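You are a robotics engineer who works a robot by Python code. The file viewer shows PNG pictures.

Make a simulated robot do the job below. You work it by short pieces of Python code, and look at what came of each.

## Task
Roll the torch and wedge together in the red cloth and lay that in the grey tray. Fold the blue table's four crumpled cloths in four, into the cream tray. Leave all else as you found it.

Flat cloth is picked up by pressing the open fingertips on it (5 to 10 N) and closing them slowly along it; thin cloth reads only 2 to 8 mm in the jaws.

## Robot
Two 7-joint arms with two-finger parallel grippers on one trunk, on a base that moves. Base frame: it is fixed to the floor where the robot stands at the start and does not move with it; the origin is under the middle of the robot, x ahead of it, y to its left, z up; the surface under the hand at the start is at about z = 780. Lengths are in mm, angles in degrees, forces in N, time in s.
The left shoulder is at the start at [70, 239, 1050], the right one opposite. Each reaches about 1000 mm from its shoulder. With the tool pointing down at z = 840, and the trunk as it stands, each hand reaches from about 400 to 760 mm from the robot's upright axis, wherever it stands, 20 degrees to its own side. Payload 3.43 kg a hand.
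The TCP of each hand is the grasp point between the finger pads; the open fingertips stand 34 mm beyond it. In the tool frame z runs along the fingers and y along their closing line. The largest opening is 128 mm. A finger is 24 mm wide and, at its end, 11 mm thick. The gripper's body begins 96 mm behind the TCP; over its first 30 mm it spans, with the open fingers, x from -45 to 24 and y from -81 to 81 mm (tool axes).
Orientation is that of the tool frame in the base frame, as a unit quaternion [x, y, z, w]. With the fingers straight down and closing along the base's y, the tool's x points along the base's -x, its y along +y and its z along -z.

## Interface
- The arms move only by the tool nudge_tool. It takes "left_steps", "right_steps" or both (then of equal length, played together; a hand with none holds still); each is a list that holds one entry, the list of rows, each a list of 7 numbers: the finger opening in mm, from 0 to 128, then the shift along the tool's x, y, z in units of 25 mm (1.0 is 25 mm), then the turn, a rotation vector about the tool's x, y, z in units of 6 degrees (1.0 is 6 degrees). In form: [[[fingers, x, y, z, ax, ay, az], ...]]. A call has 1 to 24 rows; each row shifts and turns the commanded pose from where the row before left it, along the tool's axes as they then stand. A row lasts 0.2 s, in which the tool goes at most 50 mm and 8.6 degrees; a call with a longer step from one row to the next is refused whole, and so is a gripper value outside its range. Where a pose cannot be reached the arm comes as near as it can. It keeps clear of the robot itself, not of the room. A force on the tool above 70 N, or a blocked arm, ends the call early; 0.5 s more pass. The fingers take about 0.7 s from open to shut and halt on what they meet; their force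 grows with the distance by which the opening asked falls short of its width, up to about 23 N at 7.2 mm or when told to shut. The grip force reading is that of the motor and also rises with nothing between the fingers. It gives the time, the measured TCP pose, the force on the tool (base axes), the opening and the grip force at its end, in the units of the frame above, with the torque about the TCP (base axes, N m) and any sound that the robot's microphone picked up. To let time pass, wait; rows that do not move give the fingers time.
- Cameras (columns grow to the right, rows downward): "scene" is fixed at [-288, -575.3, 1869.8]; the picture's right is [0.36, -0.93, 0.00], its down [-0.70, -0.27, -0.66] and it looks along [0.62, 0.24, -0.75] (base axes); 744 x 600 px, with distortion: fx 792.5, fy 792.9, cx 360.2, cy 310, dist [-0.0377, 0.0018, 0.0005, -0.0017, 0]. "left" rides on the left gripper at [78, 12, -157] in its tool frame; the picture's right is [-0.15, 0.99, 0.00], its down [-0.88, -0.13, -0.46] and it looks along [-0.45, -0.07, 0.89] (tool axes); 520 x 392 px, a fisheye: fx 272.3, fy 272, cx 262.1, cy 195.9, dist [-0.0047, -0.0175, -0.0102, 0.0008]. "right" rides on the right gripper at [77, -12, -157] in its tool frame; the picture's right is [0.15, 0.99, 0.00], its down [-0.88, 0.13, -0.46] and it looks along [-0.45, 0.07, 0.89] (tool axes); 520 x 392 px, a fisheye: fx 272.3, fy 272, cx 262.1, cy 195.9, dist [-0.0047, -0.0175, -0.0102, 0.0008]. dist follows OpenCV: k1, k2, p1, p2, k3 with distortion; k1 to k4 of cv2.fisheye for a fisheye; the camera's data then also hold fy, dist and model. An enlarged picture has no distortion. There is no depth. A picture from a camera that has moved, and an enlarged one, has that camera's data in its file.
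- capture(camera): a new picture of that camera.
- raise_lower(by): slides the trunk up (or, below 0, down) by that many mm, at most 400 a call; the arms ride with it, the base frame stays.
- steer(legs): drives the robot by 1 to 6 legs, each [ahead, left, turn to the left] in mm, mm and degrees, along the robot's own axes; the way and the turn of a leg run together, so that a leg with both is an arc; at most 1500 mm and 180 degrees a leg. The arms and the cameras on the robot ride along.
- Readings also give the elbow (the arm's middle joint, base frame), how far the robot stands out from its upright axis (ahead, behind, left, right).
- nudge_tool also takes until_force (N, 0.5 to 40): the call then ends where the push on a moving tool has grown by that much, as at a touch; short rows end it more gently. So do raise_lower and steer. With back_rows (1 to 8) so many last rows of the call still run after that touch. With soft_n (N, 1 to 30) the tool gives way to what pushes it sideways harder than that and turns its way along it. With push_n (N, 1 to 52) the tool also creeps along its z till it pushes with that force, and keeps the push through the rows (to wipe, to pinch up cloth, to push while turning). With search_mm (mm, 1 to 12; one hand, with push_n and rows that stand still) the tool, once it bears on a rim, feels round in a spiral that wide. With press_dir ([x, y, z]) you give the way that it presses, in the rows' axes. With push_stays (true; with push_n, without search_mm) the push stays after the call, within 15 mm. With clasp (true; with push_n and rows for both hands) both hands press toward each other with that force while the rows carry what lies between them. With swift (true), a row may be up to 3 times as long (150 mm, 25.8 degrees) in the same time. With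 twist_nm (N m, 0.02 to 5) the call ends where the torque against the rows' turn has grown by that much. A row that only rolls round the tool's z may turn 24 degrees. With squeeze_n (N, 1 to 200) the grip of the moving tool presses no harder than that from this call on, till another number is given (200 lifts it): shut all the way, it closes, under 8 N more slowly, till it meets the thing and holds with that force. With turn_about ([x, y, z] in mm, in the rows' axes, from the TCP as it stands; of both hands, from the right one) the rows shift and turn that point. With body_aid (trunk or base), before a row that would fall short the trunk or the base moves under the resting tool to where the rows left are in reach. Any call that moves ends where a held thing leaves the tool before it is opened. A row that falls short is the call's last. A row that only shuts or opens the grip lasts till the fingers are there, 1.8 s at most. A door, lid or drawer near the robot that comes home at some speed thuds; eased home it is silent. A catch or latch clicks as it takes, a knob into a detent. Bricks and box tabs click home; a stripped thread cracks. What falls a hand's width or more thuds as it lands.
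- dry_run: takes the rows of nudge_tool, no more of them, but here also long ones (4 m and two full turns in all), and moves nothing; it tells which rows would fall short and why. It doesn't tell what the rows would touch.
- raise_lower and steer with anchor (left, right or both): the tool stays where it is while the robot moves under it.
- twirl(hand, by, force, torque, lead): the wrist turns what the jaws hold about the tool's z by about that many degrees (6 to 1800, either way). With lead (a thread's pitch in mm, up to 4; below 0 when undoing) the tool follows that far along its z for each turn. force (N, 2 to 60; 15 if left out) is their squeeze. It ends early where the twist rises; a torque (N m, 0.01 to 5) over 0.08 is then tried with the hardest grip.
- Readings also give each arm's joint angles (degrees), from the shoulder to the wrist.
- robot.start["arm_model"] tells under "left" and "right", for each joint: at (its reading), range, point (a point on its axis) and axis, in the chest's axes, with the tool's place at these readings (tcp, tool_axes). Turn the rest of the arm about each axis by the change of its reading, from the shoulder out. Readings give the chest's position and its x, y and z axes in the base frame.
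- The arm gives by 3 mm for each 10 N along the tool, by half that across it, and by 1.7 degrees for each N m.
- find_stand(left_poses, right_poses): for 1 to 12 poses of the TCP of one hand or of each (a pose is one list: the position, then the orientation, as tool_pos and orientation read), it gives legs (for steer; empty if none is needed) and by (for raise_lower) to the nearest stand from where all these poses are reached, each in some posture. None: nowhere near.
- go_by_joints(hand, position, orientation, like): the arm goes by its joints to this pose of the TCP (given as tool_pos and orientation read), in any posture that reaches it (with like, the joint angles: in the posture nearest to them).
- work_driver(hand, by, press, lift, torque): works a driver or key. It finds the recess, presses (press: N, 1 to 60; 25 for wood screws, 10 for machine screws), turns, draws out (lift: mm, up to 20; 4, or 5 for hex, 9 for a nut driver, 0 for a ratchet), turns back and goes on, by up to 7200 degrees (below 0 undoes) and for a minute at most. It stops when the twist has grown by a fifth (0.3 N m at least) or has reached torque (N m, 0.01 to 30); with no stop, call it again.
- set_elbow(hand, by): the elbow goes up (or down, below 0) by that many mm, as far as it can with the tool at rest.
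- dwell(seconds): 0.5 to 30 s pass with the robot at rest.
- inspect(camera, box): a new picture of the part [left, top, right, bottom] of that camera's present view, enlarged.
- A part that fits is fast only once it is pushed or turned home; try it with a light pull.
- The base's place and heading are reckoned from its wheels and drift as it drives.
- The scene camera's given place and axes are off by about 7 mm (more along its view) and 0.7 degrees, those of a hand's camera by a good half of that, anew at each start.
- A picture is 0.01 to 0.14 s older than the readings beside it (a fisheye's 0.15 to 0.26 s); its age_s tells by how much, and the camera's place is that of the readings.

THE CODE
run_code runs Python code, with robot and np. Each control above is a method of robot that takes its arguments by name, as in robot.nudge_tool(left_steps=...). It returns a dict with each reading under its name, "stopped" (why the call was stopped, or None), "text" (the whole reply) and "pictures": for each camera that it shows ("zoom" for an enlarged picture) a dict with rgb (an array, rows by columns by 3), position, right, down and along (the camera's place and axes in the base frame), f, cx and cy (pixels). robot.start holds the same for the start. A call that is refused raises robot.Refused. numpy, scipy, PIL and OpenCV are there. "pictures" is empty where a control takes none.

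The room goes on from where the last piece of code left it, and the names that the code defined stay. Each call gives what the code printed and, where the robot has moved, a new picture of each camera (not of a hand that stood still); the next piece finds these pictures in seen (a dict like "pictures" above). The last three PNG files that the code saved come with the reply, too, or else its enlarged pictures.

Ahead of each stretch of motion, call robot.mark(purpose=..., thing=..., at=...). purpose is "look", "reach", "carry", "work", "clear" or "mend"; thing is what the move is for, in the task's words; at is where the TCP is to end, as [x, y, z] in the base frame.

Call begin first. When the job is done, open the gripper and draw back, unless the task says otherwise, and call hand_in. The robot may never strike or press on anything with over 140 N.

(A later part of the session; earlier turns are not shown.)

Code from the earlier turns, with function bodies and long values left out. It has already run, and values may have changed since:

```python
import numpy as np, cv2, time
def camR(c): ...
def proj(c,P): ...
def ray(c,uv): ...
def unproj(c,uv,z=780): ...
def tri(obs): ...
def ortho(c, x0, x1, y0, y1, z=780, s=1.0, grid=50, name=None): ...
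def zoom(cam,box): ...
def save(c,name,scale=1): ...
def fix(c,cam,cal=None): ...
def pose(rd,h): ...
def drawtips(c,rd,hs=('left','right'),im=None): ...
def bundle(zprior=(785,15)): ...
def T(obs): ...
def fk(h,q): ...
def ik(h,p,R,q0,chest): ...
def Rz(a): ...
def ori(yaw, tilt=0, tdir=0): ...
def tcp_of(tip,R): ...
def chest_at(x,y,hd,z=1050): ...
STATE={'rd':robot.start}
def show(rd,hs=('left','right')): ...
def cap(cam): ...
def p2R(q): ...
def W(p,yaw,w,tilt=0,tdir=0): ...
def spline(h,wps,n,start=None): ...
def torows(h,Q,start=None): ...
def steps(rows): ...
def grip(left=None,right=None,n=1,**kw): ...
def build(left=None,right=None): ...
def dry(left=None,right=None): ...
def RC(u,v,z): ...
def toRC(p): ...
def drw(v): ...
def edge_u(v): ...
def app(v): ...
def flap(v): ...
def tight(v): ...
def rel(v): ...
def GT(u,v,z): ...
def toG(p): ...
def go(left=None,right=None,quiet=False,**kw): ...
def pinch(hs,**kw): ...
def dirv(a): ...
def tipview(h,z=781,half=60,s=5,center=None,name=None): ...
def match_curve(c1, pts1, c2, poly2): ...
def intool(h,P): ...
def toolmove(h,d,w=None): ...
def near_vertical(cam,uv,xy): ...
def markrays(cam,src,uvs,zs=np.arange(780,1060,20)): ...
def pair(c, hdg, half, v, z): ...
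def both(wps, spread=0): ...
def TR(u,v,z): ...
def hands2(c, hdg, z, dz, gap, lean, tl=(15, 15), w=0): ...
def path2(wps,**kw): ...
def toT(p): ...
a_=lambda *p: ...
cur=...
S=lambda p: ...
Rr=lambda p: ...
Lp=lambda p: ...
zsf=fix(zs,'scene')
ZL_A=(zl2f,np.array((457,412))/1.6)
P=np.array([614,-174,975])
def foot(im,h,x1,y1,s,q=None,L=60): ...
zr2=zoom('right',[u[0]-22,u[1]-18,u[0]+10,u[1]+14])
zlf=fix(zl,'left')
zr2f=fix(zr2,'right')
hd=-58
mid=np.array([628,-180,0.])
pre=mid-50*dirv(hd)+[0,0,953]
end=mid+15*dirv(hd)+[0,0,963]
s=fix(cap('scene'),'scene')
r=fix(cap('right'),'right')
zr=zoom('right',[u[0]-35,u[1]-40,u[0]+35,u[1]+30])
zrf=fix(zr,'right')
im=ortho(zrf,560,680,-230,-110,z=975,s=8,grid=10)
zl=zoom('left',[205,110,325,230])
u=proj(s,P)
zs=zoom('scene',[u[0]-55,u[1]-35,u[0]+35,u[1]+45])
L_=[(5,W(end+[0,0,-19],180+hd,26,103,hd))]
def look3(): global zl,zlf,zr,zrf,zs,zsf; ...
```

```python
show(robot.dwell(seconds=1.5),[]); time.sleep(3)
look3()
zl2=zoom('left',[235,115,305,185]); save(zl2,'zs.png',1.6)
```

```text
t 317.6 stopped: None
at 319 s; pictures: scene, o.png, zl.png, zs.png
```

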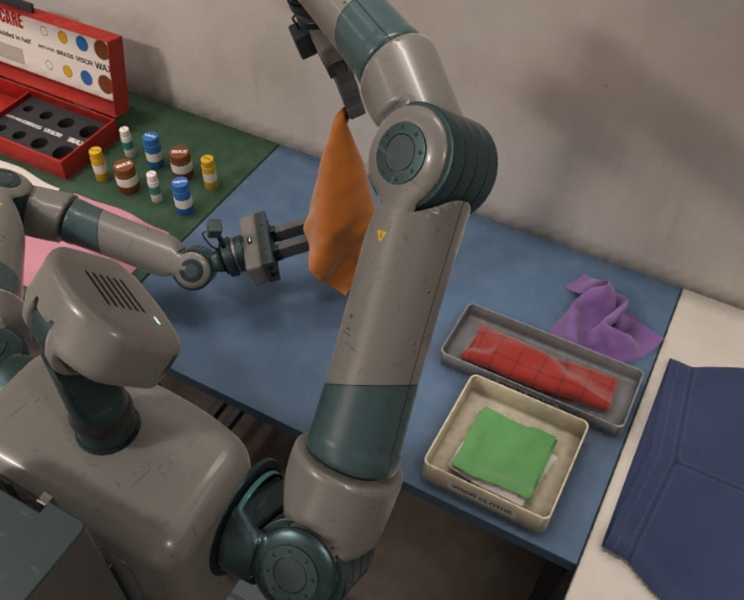

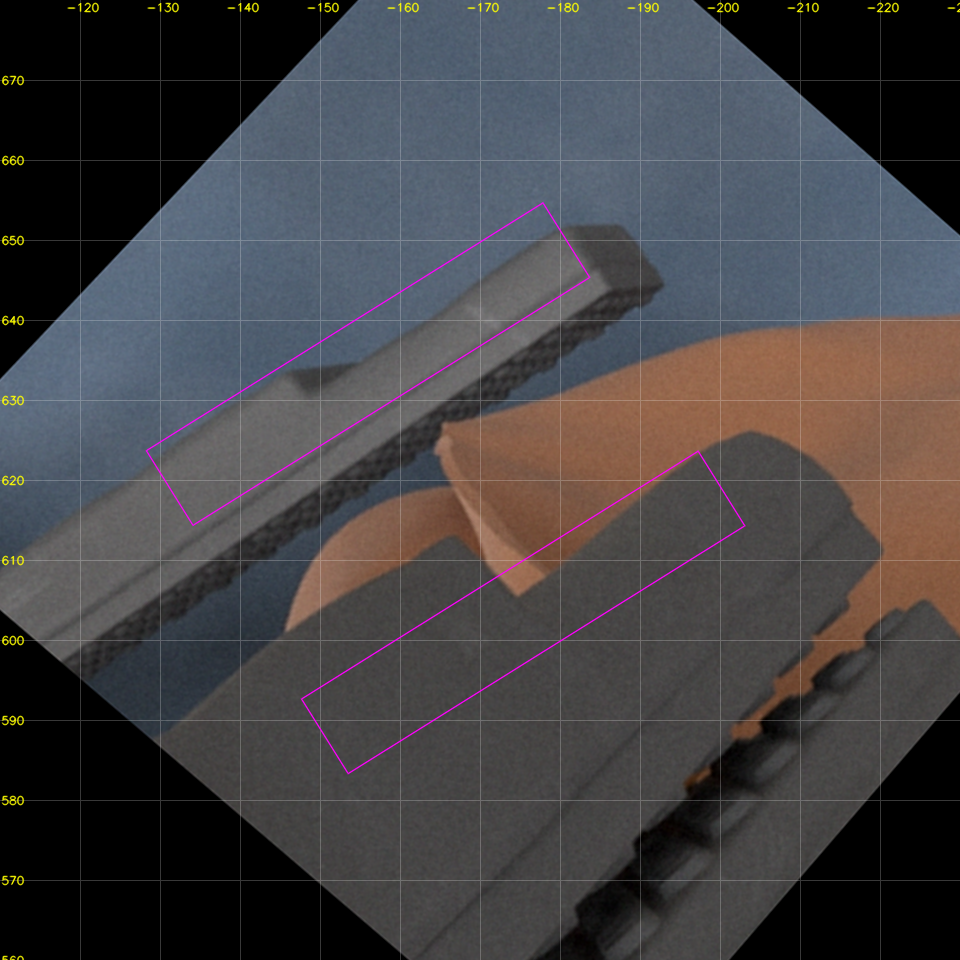

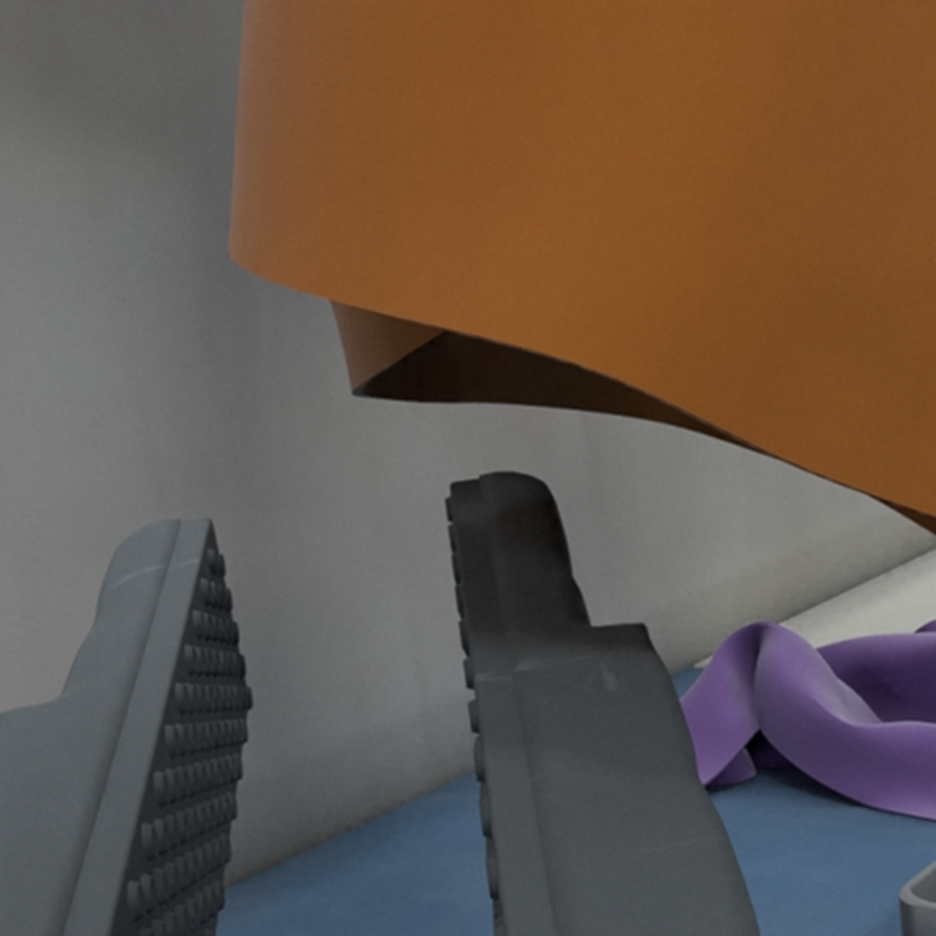

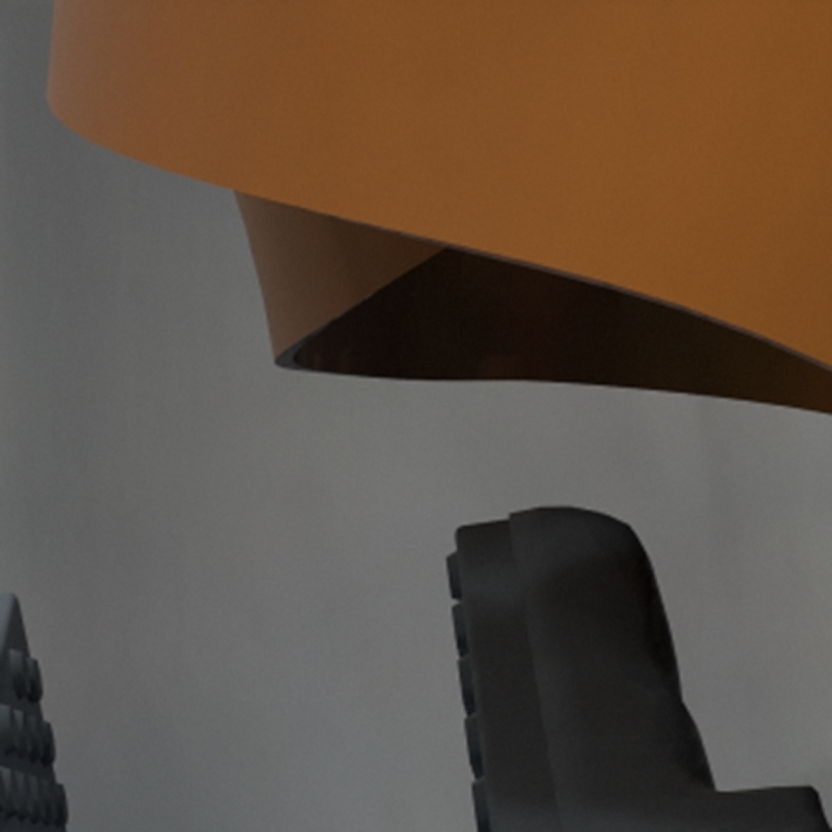

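```python
def rotcam(c,ang,piv,shift=(0,0,0)):
    R=Rz(ang); d=dict(c); piv=np.array(piv,float)
    d['position']=R.apply(c['position']-piv)+piv+np.array(shift)
    for k in ('right','down','along'): d[k]=R.apply(c[k])
    return d
print(zlf['position'])
for ang in (-50,-52,-54):
    cA=rotcam(ZL_A[0],ang,(600,-225,0))
    pts=[(457,412),(420,419),(350,433),(280,446),(200,456),(130,461),(50,463),(0,461)]
    print(ang); 
    for p in pts:
        # ray in the present view
        Ps=np.array([unproj(cA,np.array(p)/1.6,z) for z in (976,972,968,964)])
        print('  ',p,[ (P_.round(0).tolist(),(proj(zlf,P_)*1.8).round(0).tolist()) for P_ in Ps[1:3]])
cA=rotcam(ZL_A[0],-52,(600,-225,0))
im=markrays(zlf,cA,[np.array(p)/1.6 for p in pts],zs=np.arange(960,980,2)); save(im,'m.png',1.8)
```

```text
[523.09287534 -38.63126608 976.86110776]
-50
   (457, 412) [([615.0, -172.0, 972.0], [363.0, 359.0]), ([610.0, -182.0, 968.0], [474.0, 383.0])]
   (420, 419) [([618.0, -173.0, 972.0], [343.0, 361.0]), ([613.0, -183.0, 968.0], [452.0, 385.0])]
   (350, 433) [([624.0, -174.0, 972.0], [305.0, 365.0]), ([619.0, -184.0, 968.0], [411.0, 389.0])]
   (280, 446) [([629.0, -176.0, 972.0], [272.0, 369.0]), ([624.0, -186.0, 968.0], [375.0, 392.0])]
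   (200, 456) [([635.0, -179.0, 972.0], [246.0, 371.0]), ([630.0, -189.0, 968.0], [345.0, 393.0])]
   (130, 461) [([640.0, -182.0, 972.0], [231.0, 372.0]), ([635.0, -193.0, 968.0], [328.0, 393.0])]
   (50, 463) [([645.0, -187.0, 972.0], [223.0, 372.0]), ([641.0, -198.0, 968.0], [316.0, 392.0])]
   (0, 461) [([648.0, -190.0, 972.0], [224.0, 370.0]), ([644.0, -202.0, 968.0], [315.0, 390.0])]
-52
   (457, 412) [([617.0, -172.0, 972.0], [350.0, 360.0]), ([611.0, -182.0, 968.0], [463.0, 384.0])]
   (420, 419) [([620.0, -173.0, 972.0], [331.0, 362.0]), ([614.0, -183.0, 968.0], [442.0, 386.0])]
   (350, 433) [([626.0, -175.0, 972.0], [296.0, 366.0]), ([620.0, -185.0, 968.0], [403.0, 389.0])]
   (280, 446) [([631.0, -177.0, 972.0], [265.0, 370.0]), ([626.0, -187.0, 968.0], [369.0, 392.0])]
   (200, 456) [([637.0, -180.0, 972.0], [241.0, 372.0]), ([632.0, -190.0, 968.0], [342.0, 393.0])]
   (130, 461) [([641.0, -183.0, 972.0], [229.0, 372.0]), ([636.0, -194.0, 968.0], [326.0, 393.0])]
   (50, 463) [([646.0, -188.0, 972.0], [223.0, 371.0]), ([642.0, -199.0, 968.0], [317.0, 391.0])]
   (0, 461) [([649.0, -192.0, 972.0], [226.0, 370.0]), ([644.0, -203.0, 968.0], [317.0, 389.0])]
-54
   (457, 412) [([619.0, -173.0, 972.0], [338.0, 362.0]), ([613.0, -183.0, 968.0], [452.0, 385.0])]
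   (420, 419) [([622.0, -174.0, 972.0], [321.0, 363.0]), ([616.0, -184.0, 968.0], [433.0, 386.0])]
   (350, 433) [([627.0, -176.0, 972.0], [288.0, 367.0]), ([622.0, -186.0, 968.0], [396.0, 389.0])]
   (280, 446) [([633.0, -178.0, 972.0], [259.0, 370.0]), ([627.0, -188.0, 968.0], [364.0, 392.0])]
   (200, 456) [([638.0, -181.0, 972.0], [237.0, 372.0]), ([633.0, -191.0, 968.0], [339.0, 393.0])]
   (130, 461) [([643.0, -185.0, 972.0], [227.0, 372.0]), ([637.0, -195.0, 968.0], [325.0, 392.0])]
   (50, 463) [([647.0, -190.0, 972.0], [224.0, 371.0]), ([642.0, -201.0, 968.0], [318.0, 390.0])]
   (0, 461) [([650.0, -194.0, 972.0], [228.0, 369.0]), ([645.0, -205.0, 968.0], [320.0, 388.0])]
at 319 s; pictures: m.png
```

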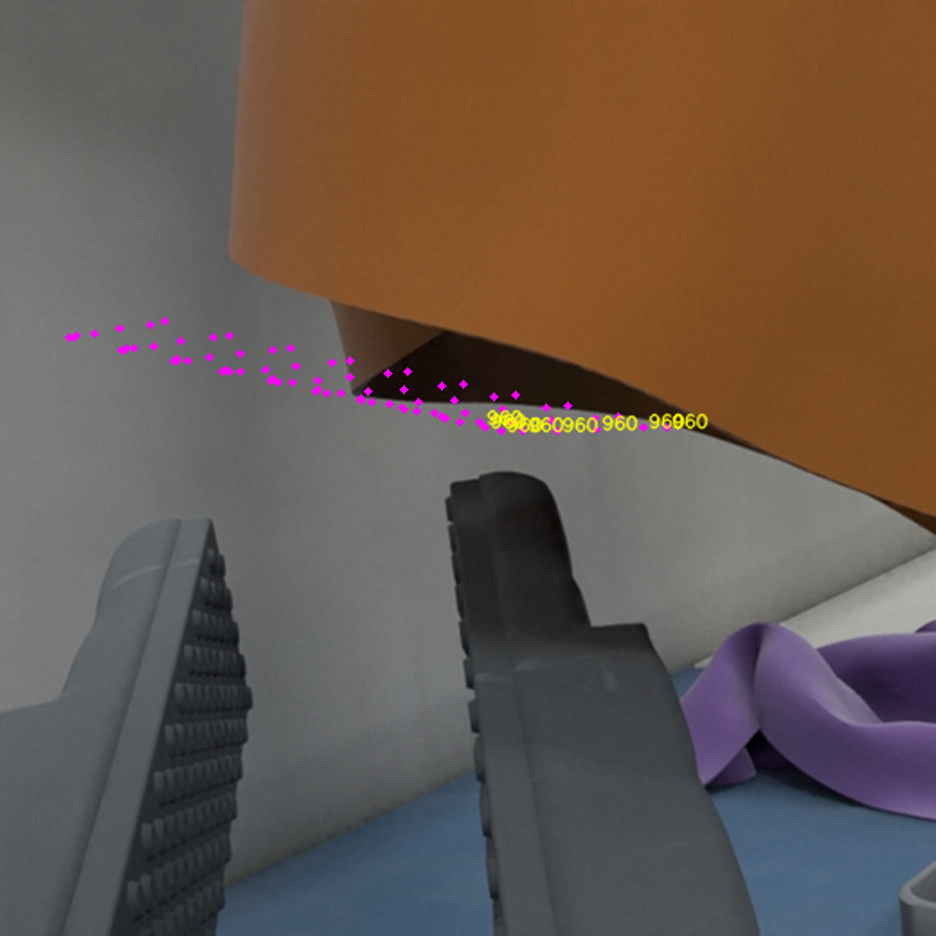

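```python
O=np.array([636,-192.2,0]); At=lambda a,t,z:O+a*dirv(hd)+t*dirv(hd+90)+[0,0,z]
robot.mark(purpose='reach',thing='second corner of the orange cloth',at=(At(10,20,972)-34*dirv(hd)-[0,0,9]).round().tolist())
L_=[(3,W(At(8,-5,955),180+hd,26,104,hd)),(6,W(At(10,-5,967),180+hd,26,105,hd)),(10,W(At(10,10,970),180+hd,24,105,hd)),(13,W(At(10,19,973),180+hd,22,104,hd))]
dry(L_,None); go(L_,None)
show(robot.dwell(seconds=1.0),[]); time.sleep(2)
P=np.array([630,-170,975]); look3()
```

```text
13 rows every row is in reach
rows 13 t 321.5 stopped: None
  left tip [ 657.5 -190.   973.4] z [ 0.51 -0.82  0.25] y [-0.85 -0.53 -0.  ] w 22.4 g 0.1 F [6.6, -0.3, -6.2] q [83, 50, -105, 118, 110, 36, 145]
t 322.5 stopped: None
at 324 s; pictures: scene, left, o.png, zl.png, zs.png
```

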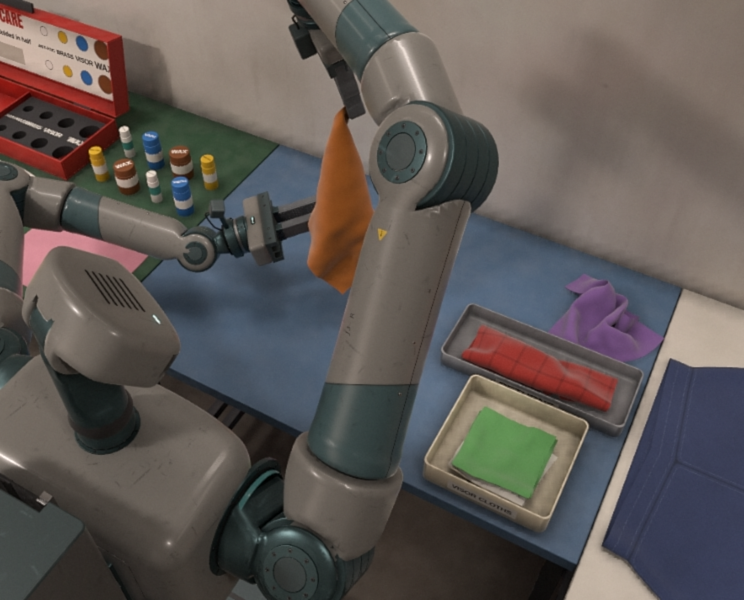

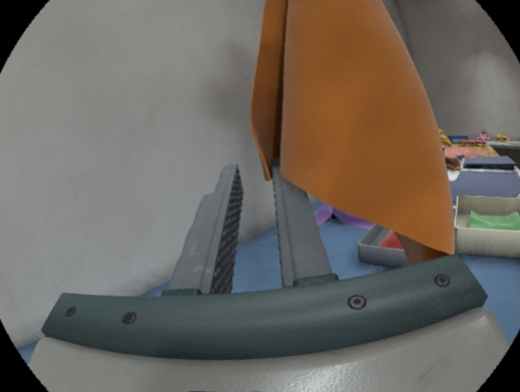

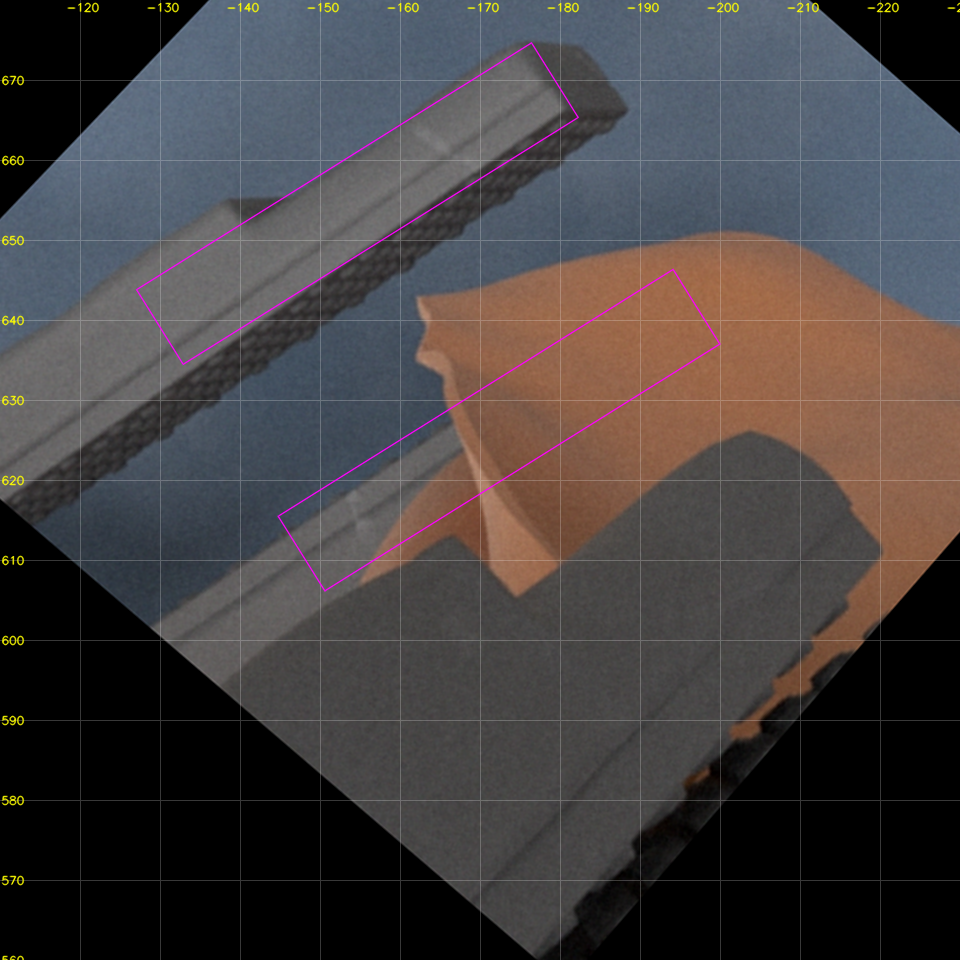

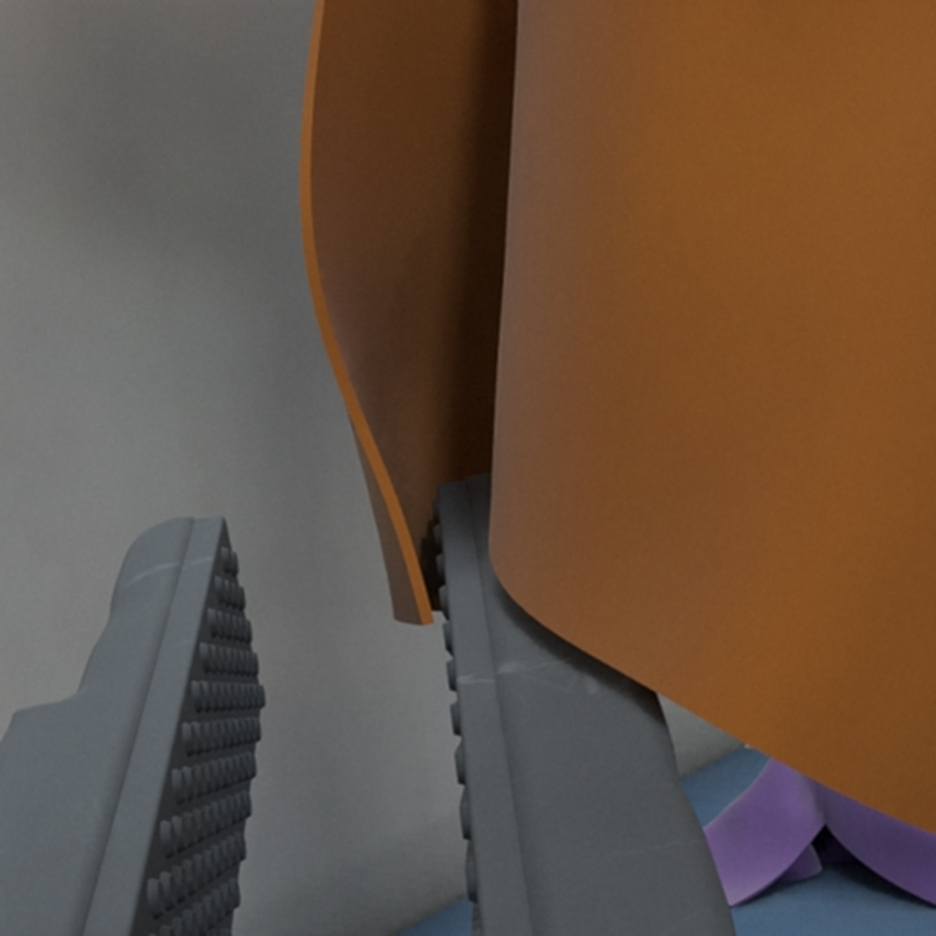

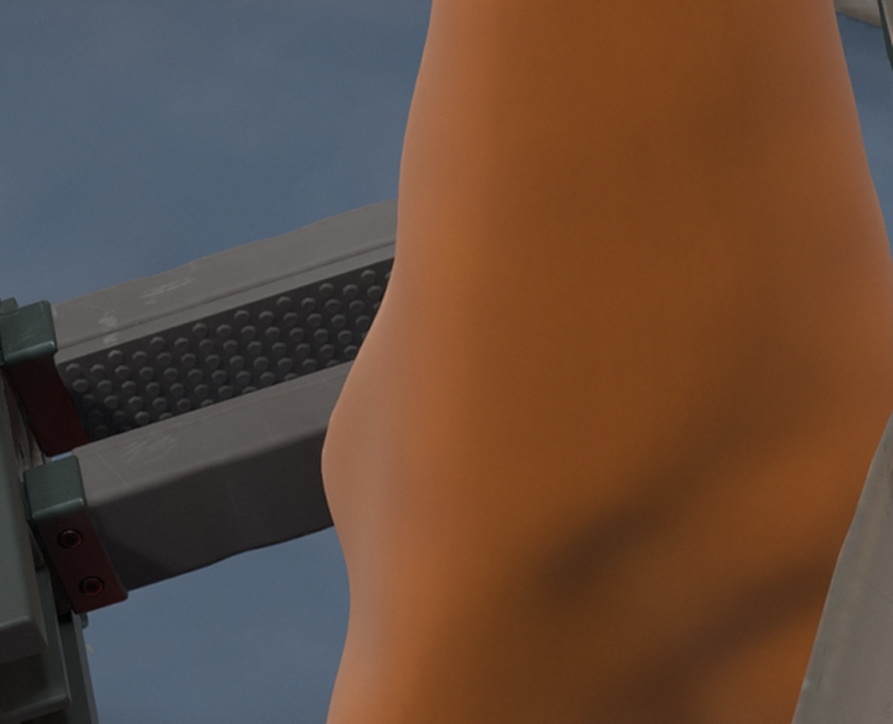

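```python
p,Rl=pose(STATE['rd'],'left'); c0=intool('left',zlf['position'])
for uv in [(428,623),(400,520),(365,440),(335,355),(308,250)]:
    d=Rl.inv().apply(ray(zlf,Lp(uv))[0])
    print(uv,[(c0+d*((34-dep)-c0[2])/d[2]).round(1).tolist() for dep in (15,25,35,45)])
zr2=zoom('right',[215,150,255,190]); zr2f=fix(zr2,'right')
im=markrays(zr2f,zlf,[],[]); 
for uv in [(428,623),(365,440),(308,250)]:
    d=ray(zlf,Lp(uv))[0]; dt=Rl.inv().apply(d)
    for dep in (15,25,35,45):
        Pw=zlf['position']+d*((34-dep)-c0[2])/dt[2]; px=proj(zr2f,Pw); cv2.circle(im,tuple(np.int32(px)),2,(255,0,255),-1); cv2.putText(im,str(dep),tuple(np.int32(px)+[3,0]),0,0.33,(255,255,0),1,cv2.LINE_AA)
save(im,'m.png',1.8)
```

```text
(428, 623) [[2.7, 9.1, 19.0], [7.1, 9.4, 9.0], [11.5, 9.7, -1.0], [15.9, 10.0, -11.0]]
(400, 520) [[14.6, 7.8, 19.0], [18.3, 8.2, 9.0], [22.0, 8.6, -1.0], [25.6, 9.0, -11.0]]
(365, 440) [[23.6, 5.6, 19.0], [26.7, 6.1, 9.0], [29.8, 6.7, -1.0], [32.9, 7.2, -11.0]]
(335, 355) [[32.6, 4.0, 19.0], [35.1, 4.6, 9.0], [37.7, 5.3, -1.0], [40.3, 5.9, -11.0]]
(308, 250) [[43.0, 3.1, 19.0], [44.9, 3.8, 9.0], [46.8, 4.5, -1.0], [48.8, 5.2, -11.0]]
at 324 s; pictures: m.png
```

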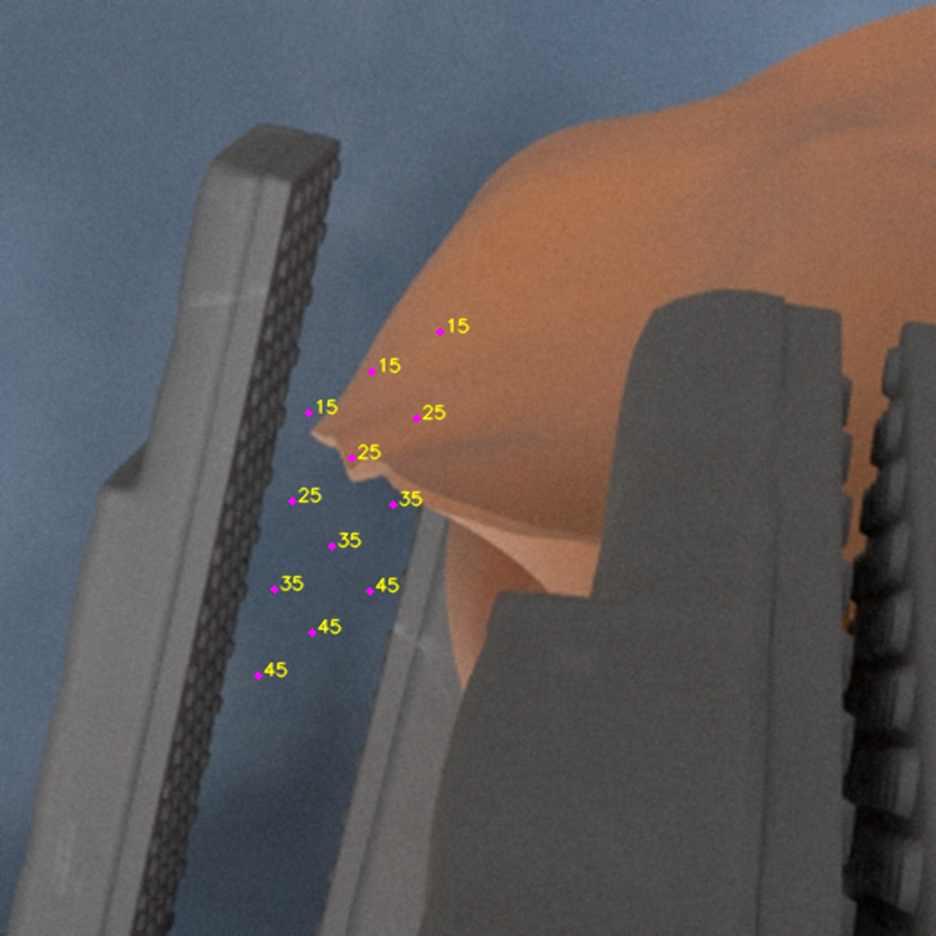

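```python
robot.mark(purpose='reach',thing='second corner of the orange cloth',at=[640,-158,977])
q1=toolmove('left',[13,-1,-5],w=18); q2=toolmove('left',[14,2,-5],w=0)
go([(4,q1),(8,q2),(10,q2)],None)
look3()
```

```text
rows 10 t 327.4 stopped: None
  left tip [ 651.5 -183.4  986.1] z [ 0.51 -0.82  0.25] y [-0.85 -0.53 -0.  ] w 2.0 g 22.6 F [6.7, -0.7, -5.7] q [84, 51, -105, 120, 112, 35, 145]
at 329 s; pictures: scene, left, o.png, zl.png, zs.png
```

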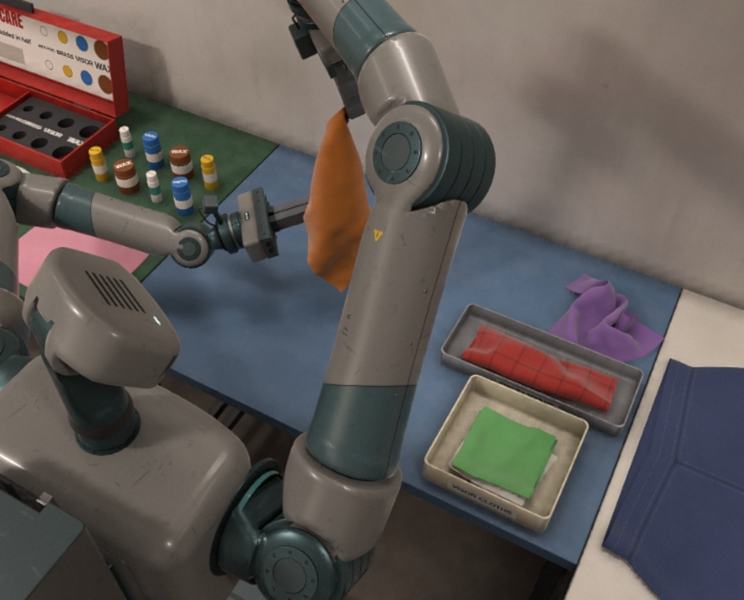

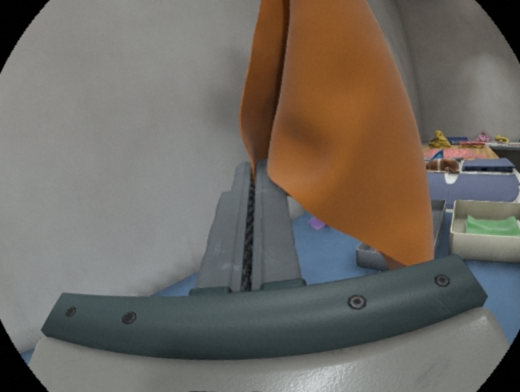

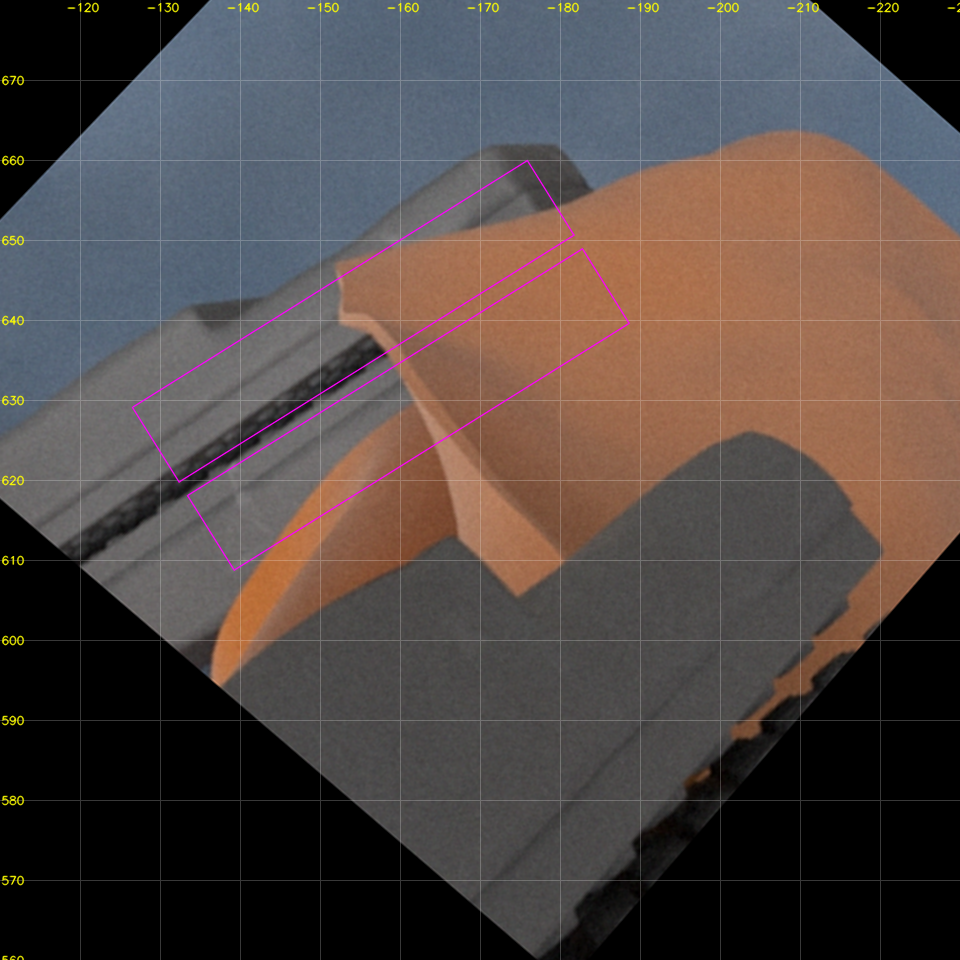

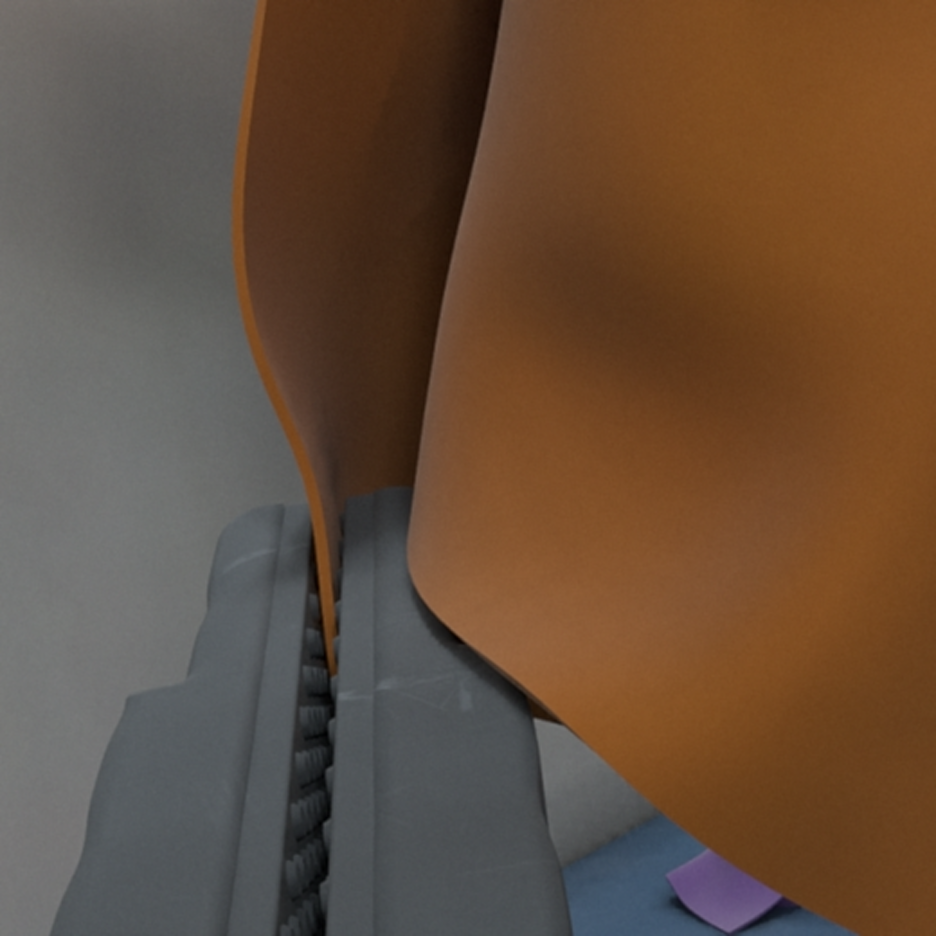

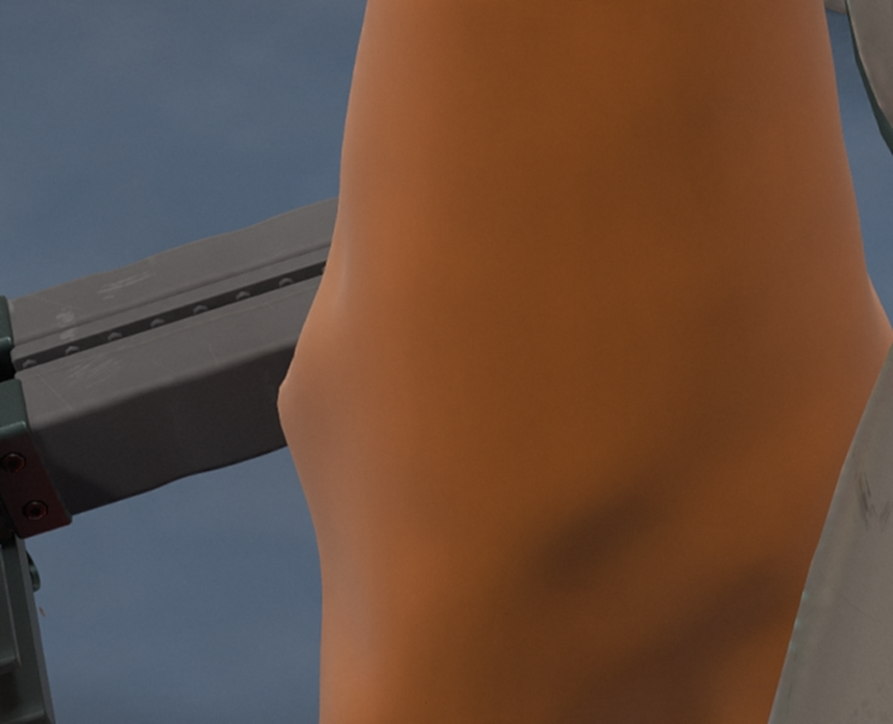

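```python
GO={'left':np.array([12,0,-28.]),'right':np.array([-12,0,0.])}
def gp(h,q): return q[:3]+p2R(q).apply(GO[h])
def WG(h,p,yaw,w,tilt=0,tdir=0):
    q=W((0,0,0),yaw,w,tilt,tdir); q[:3]=np.array(p)-p2R(q).apply(GO[h]); return q
def sph(hd_,el): return np.cos(np.radians(el))*dirv(hd_)+[0,0,np.sin(np.radians(el))]
print(gp('left',cur('left')),gp('right',cur('right')),np.linalg.norm(gp('left',cur('left'))-gp('right',cur('right'))))
L_=[];R_=[]
for t,M,hh,el,d,lo,ro in [(7,(595,-175,1100),30,-52,208,(92,78,-58),(-205,16,-10)),(14,(562,-150,1090),5,-25,206,(42,40,-55),(-168,10,20)),(22,(530,-128,1072),-7,-5,213,(-7,8,-40),(-130,8,45))]:
    u=sph(hh,el); L_.append((t,WG('left',np.array(M)+u*d/2,lo[0],0,lo[1],lo[2]))); R_.append((t,WG('right',np.array(M)-u*d/2,ro[0],0,ro[1],ro[2])))
Q,rows=build(L_,R_); print([round(np.linalg.norm(gp('left',a)-gp('right',b))) for a,b in zip(Q['left'],Q['right'])])
print(L_[-1][1].round(),R_[-1][1].round())
dry(L_,R_)
```

```text
[ 635.41494727 -159.18336136  990.24426633] [ 592.57605153 -216.63014722 1196.33692492] 218.19598557652188
[216, 214, 213, 212, 211, 210, 209, 208, 207, 205, 203, 202, 201, 202, 203, 205, 207, 208, 209, 209, 210, 210, 211, 211, 212, 213]
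[ 650. -145. 1036.   -7.    6.   -5.    0.] [ 432. -106. 1083. -130.    6.    6.    0.]
26 rows every row is in reach
at 329 s; pictures: scene
```

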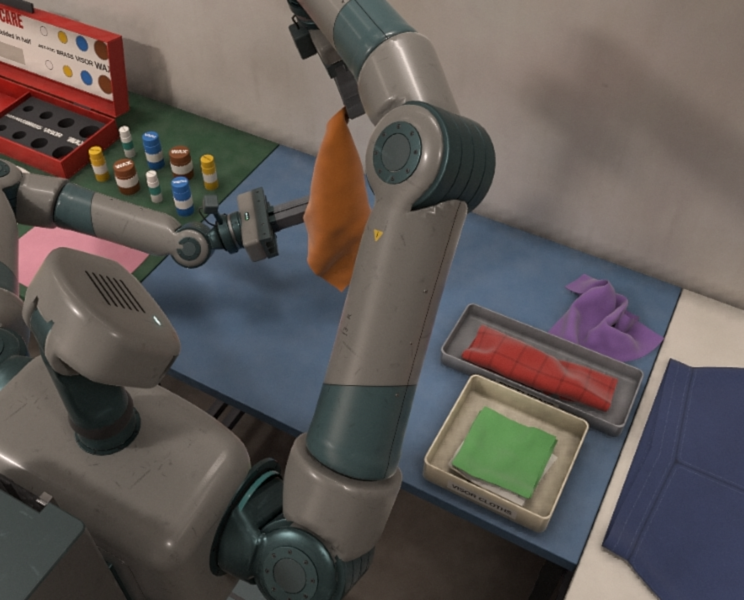

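```python
L_=[];R_=[]
for t,M,hh,el,d,lo,ro in [(7,(595,-175,1100),30,-52,208,(92,78,-58),(-205,16,-10)),(14,(562,-150,1085),5,-22,208,(42,40,-55),(-168,10,20)),(22,(530,-128,1064),-7,2,213,(-7,8,-40),(-130,8,45))]:
    u=sph(hh,el); L_.append((t,WG('left',np.array(M)+u*d/2,lo[0],0,lo[1],lo[2]))); R_.append((t,WG('right',np.array(M)-u*d/2,ro[0],0,ro[1],ro[2])))
robot.mark(purpose='work',thing='orange cloth (spread it)',at=[646,-142,1074])
go(L_,R_)
show(robot.dwell(seconds=1.0),[]); time.sleep(2)
zs=zoom('scene',[200,130,380,330]); save(zs,'zs.png',1.4)
l=cap('left'); save(l,'l.png',2); r=cap('right'); save(r,'r.png',2)
```

```text
rows 26 t 335.0 stopped: None
  left tip [ 649.6 -144.  1042.3] z [ 0.1  -0.09 -0.99] y [ 0.12  0.99 -0.07] w 2.0 g 23.2 F [-3.6, 0.8, -0.7] q [131, 20, -117, 82, 126, -79, 52]
  right tip [ 433.6 -106.5 1062.4] z [ 0.11  0.1  -0.99] y [ 0.76 -0.65  0.02] w 2.0 g 10.3 F [4.7, 0.0, 0.6] q [128, 8, -89, 102, -58, 82, 38]
t 336.0 stopped: None
at 337 s; pictures: scene, right, left, zs.png, l.png, r.png
```

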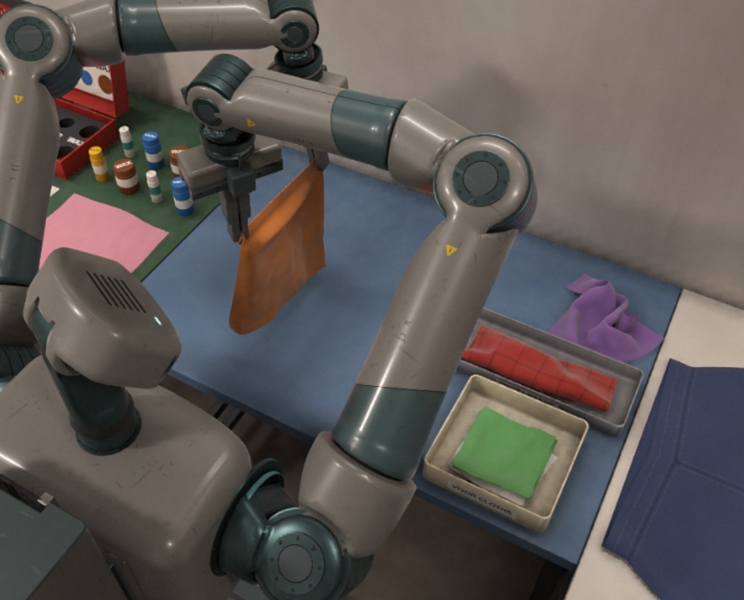

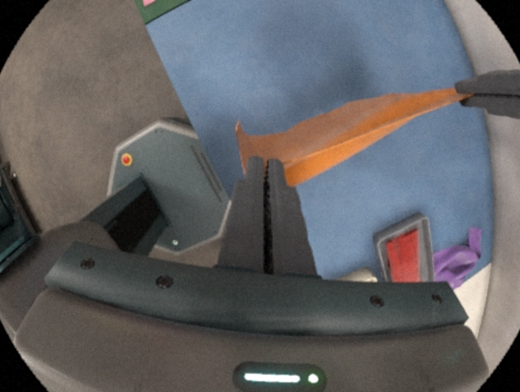

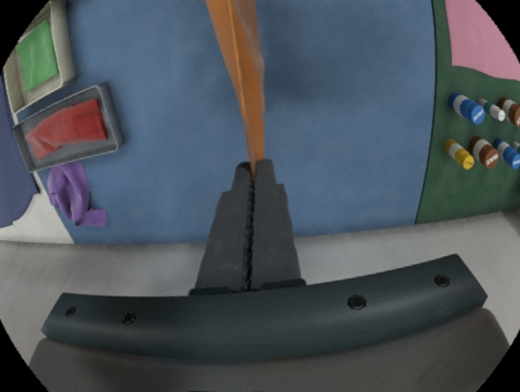

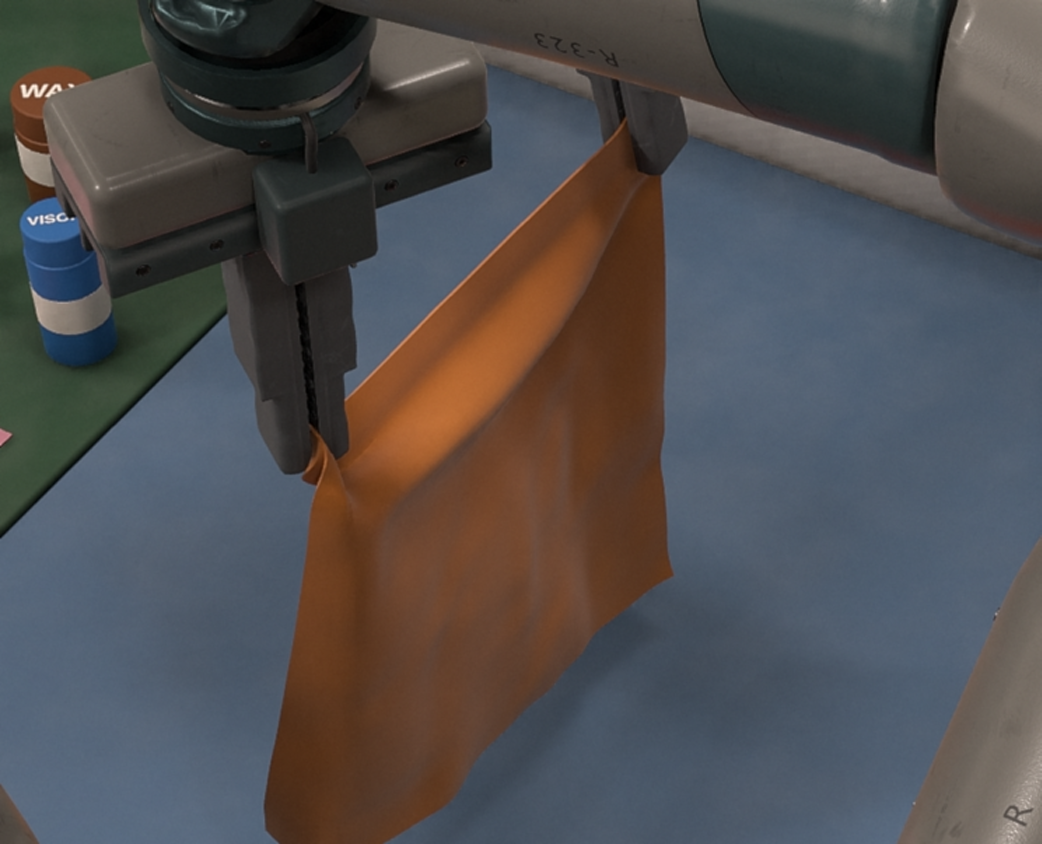

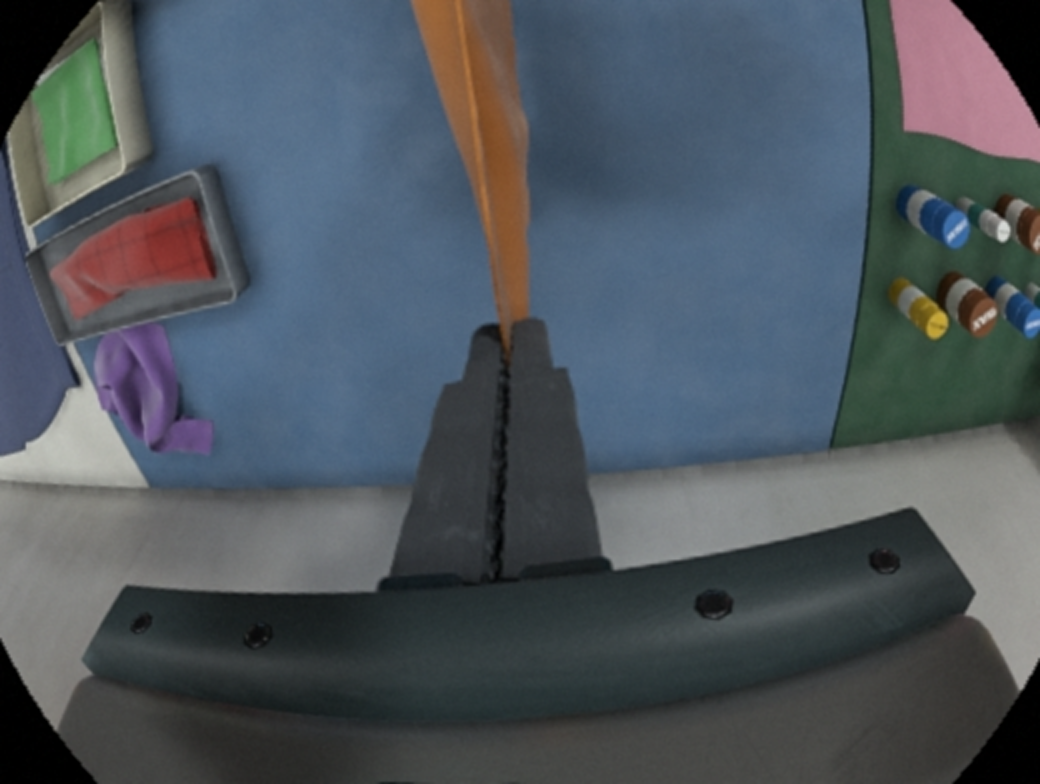

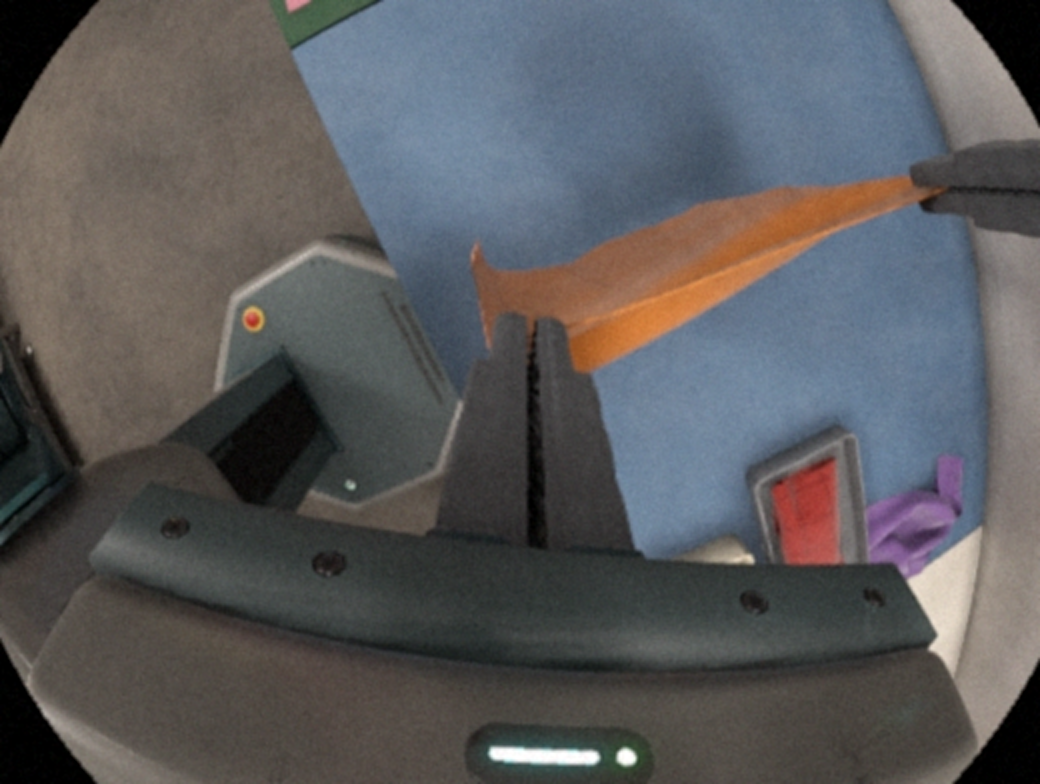

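```python
zs=zoom('scene',[215,215,275,275]); save(zs,'zs.png',1.4)
zs2=zoom('scene',[215,245,340,345]); save(zs2,'zs2.png',1.4)
zr=zoom('right',[225,75,425,200]); save(zr,'zr.png',2)
```

```text
at 337 s; pictures: zs.png, zs2.png, zr.png
```

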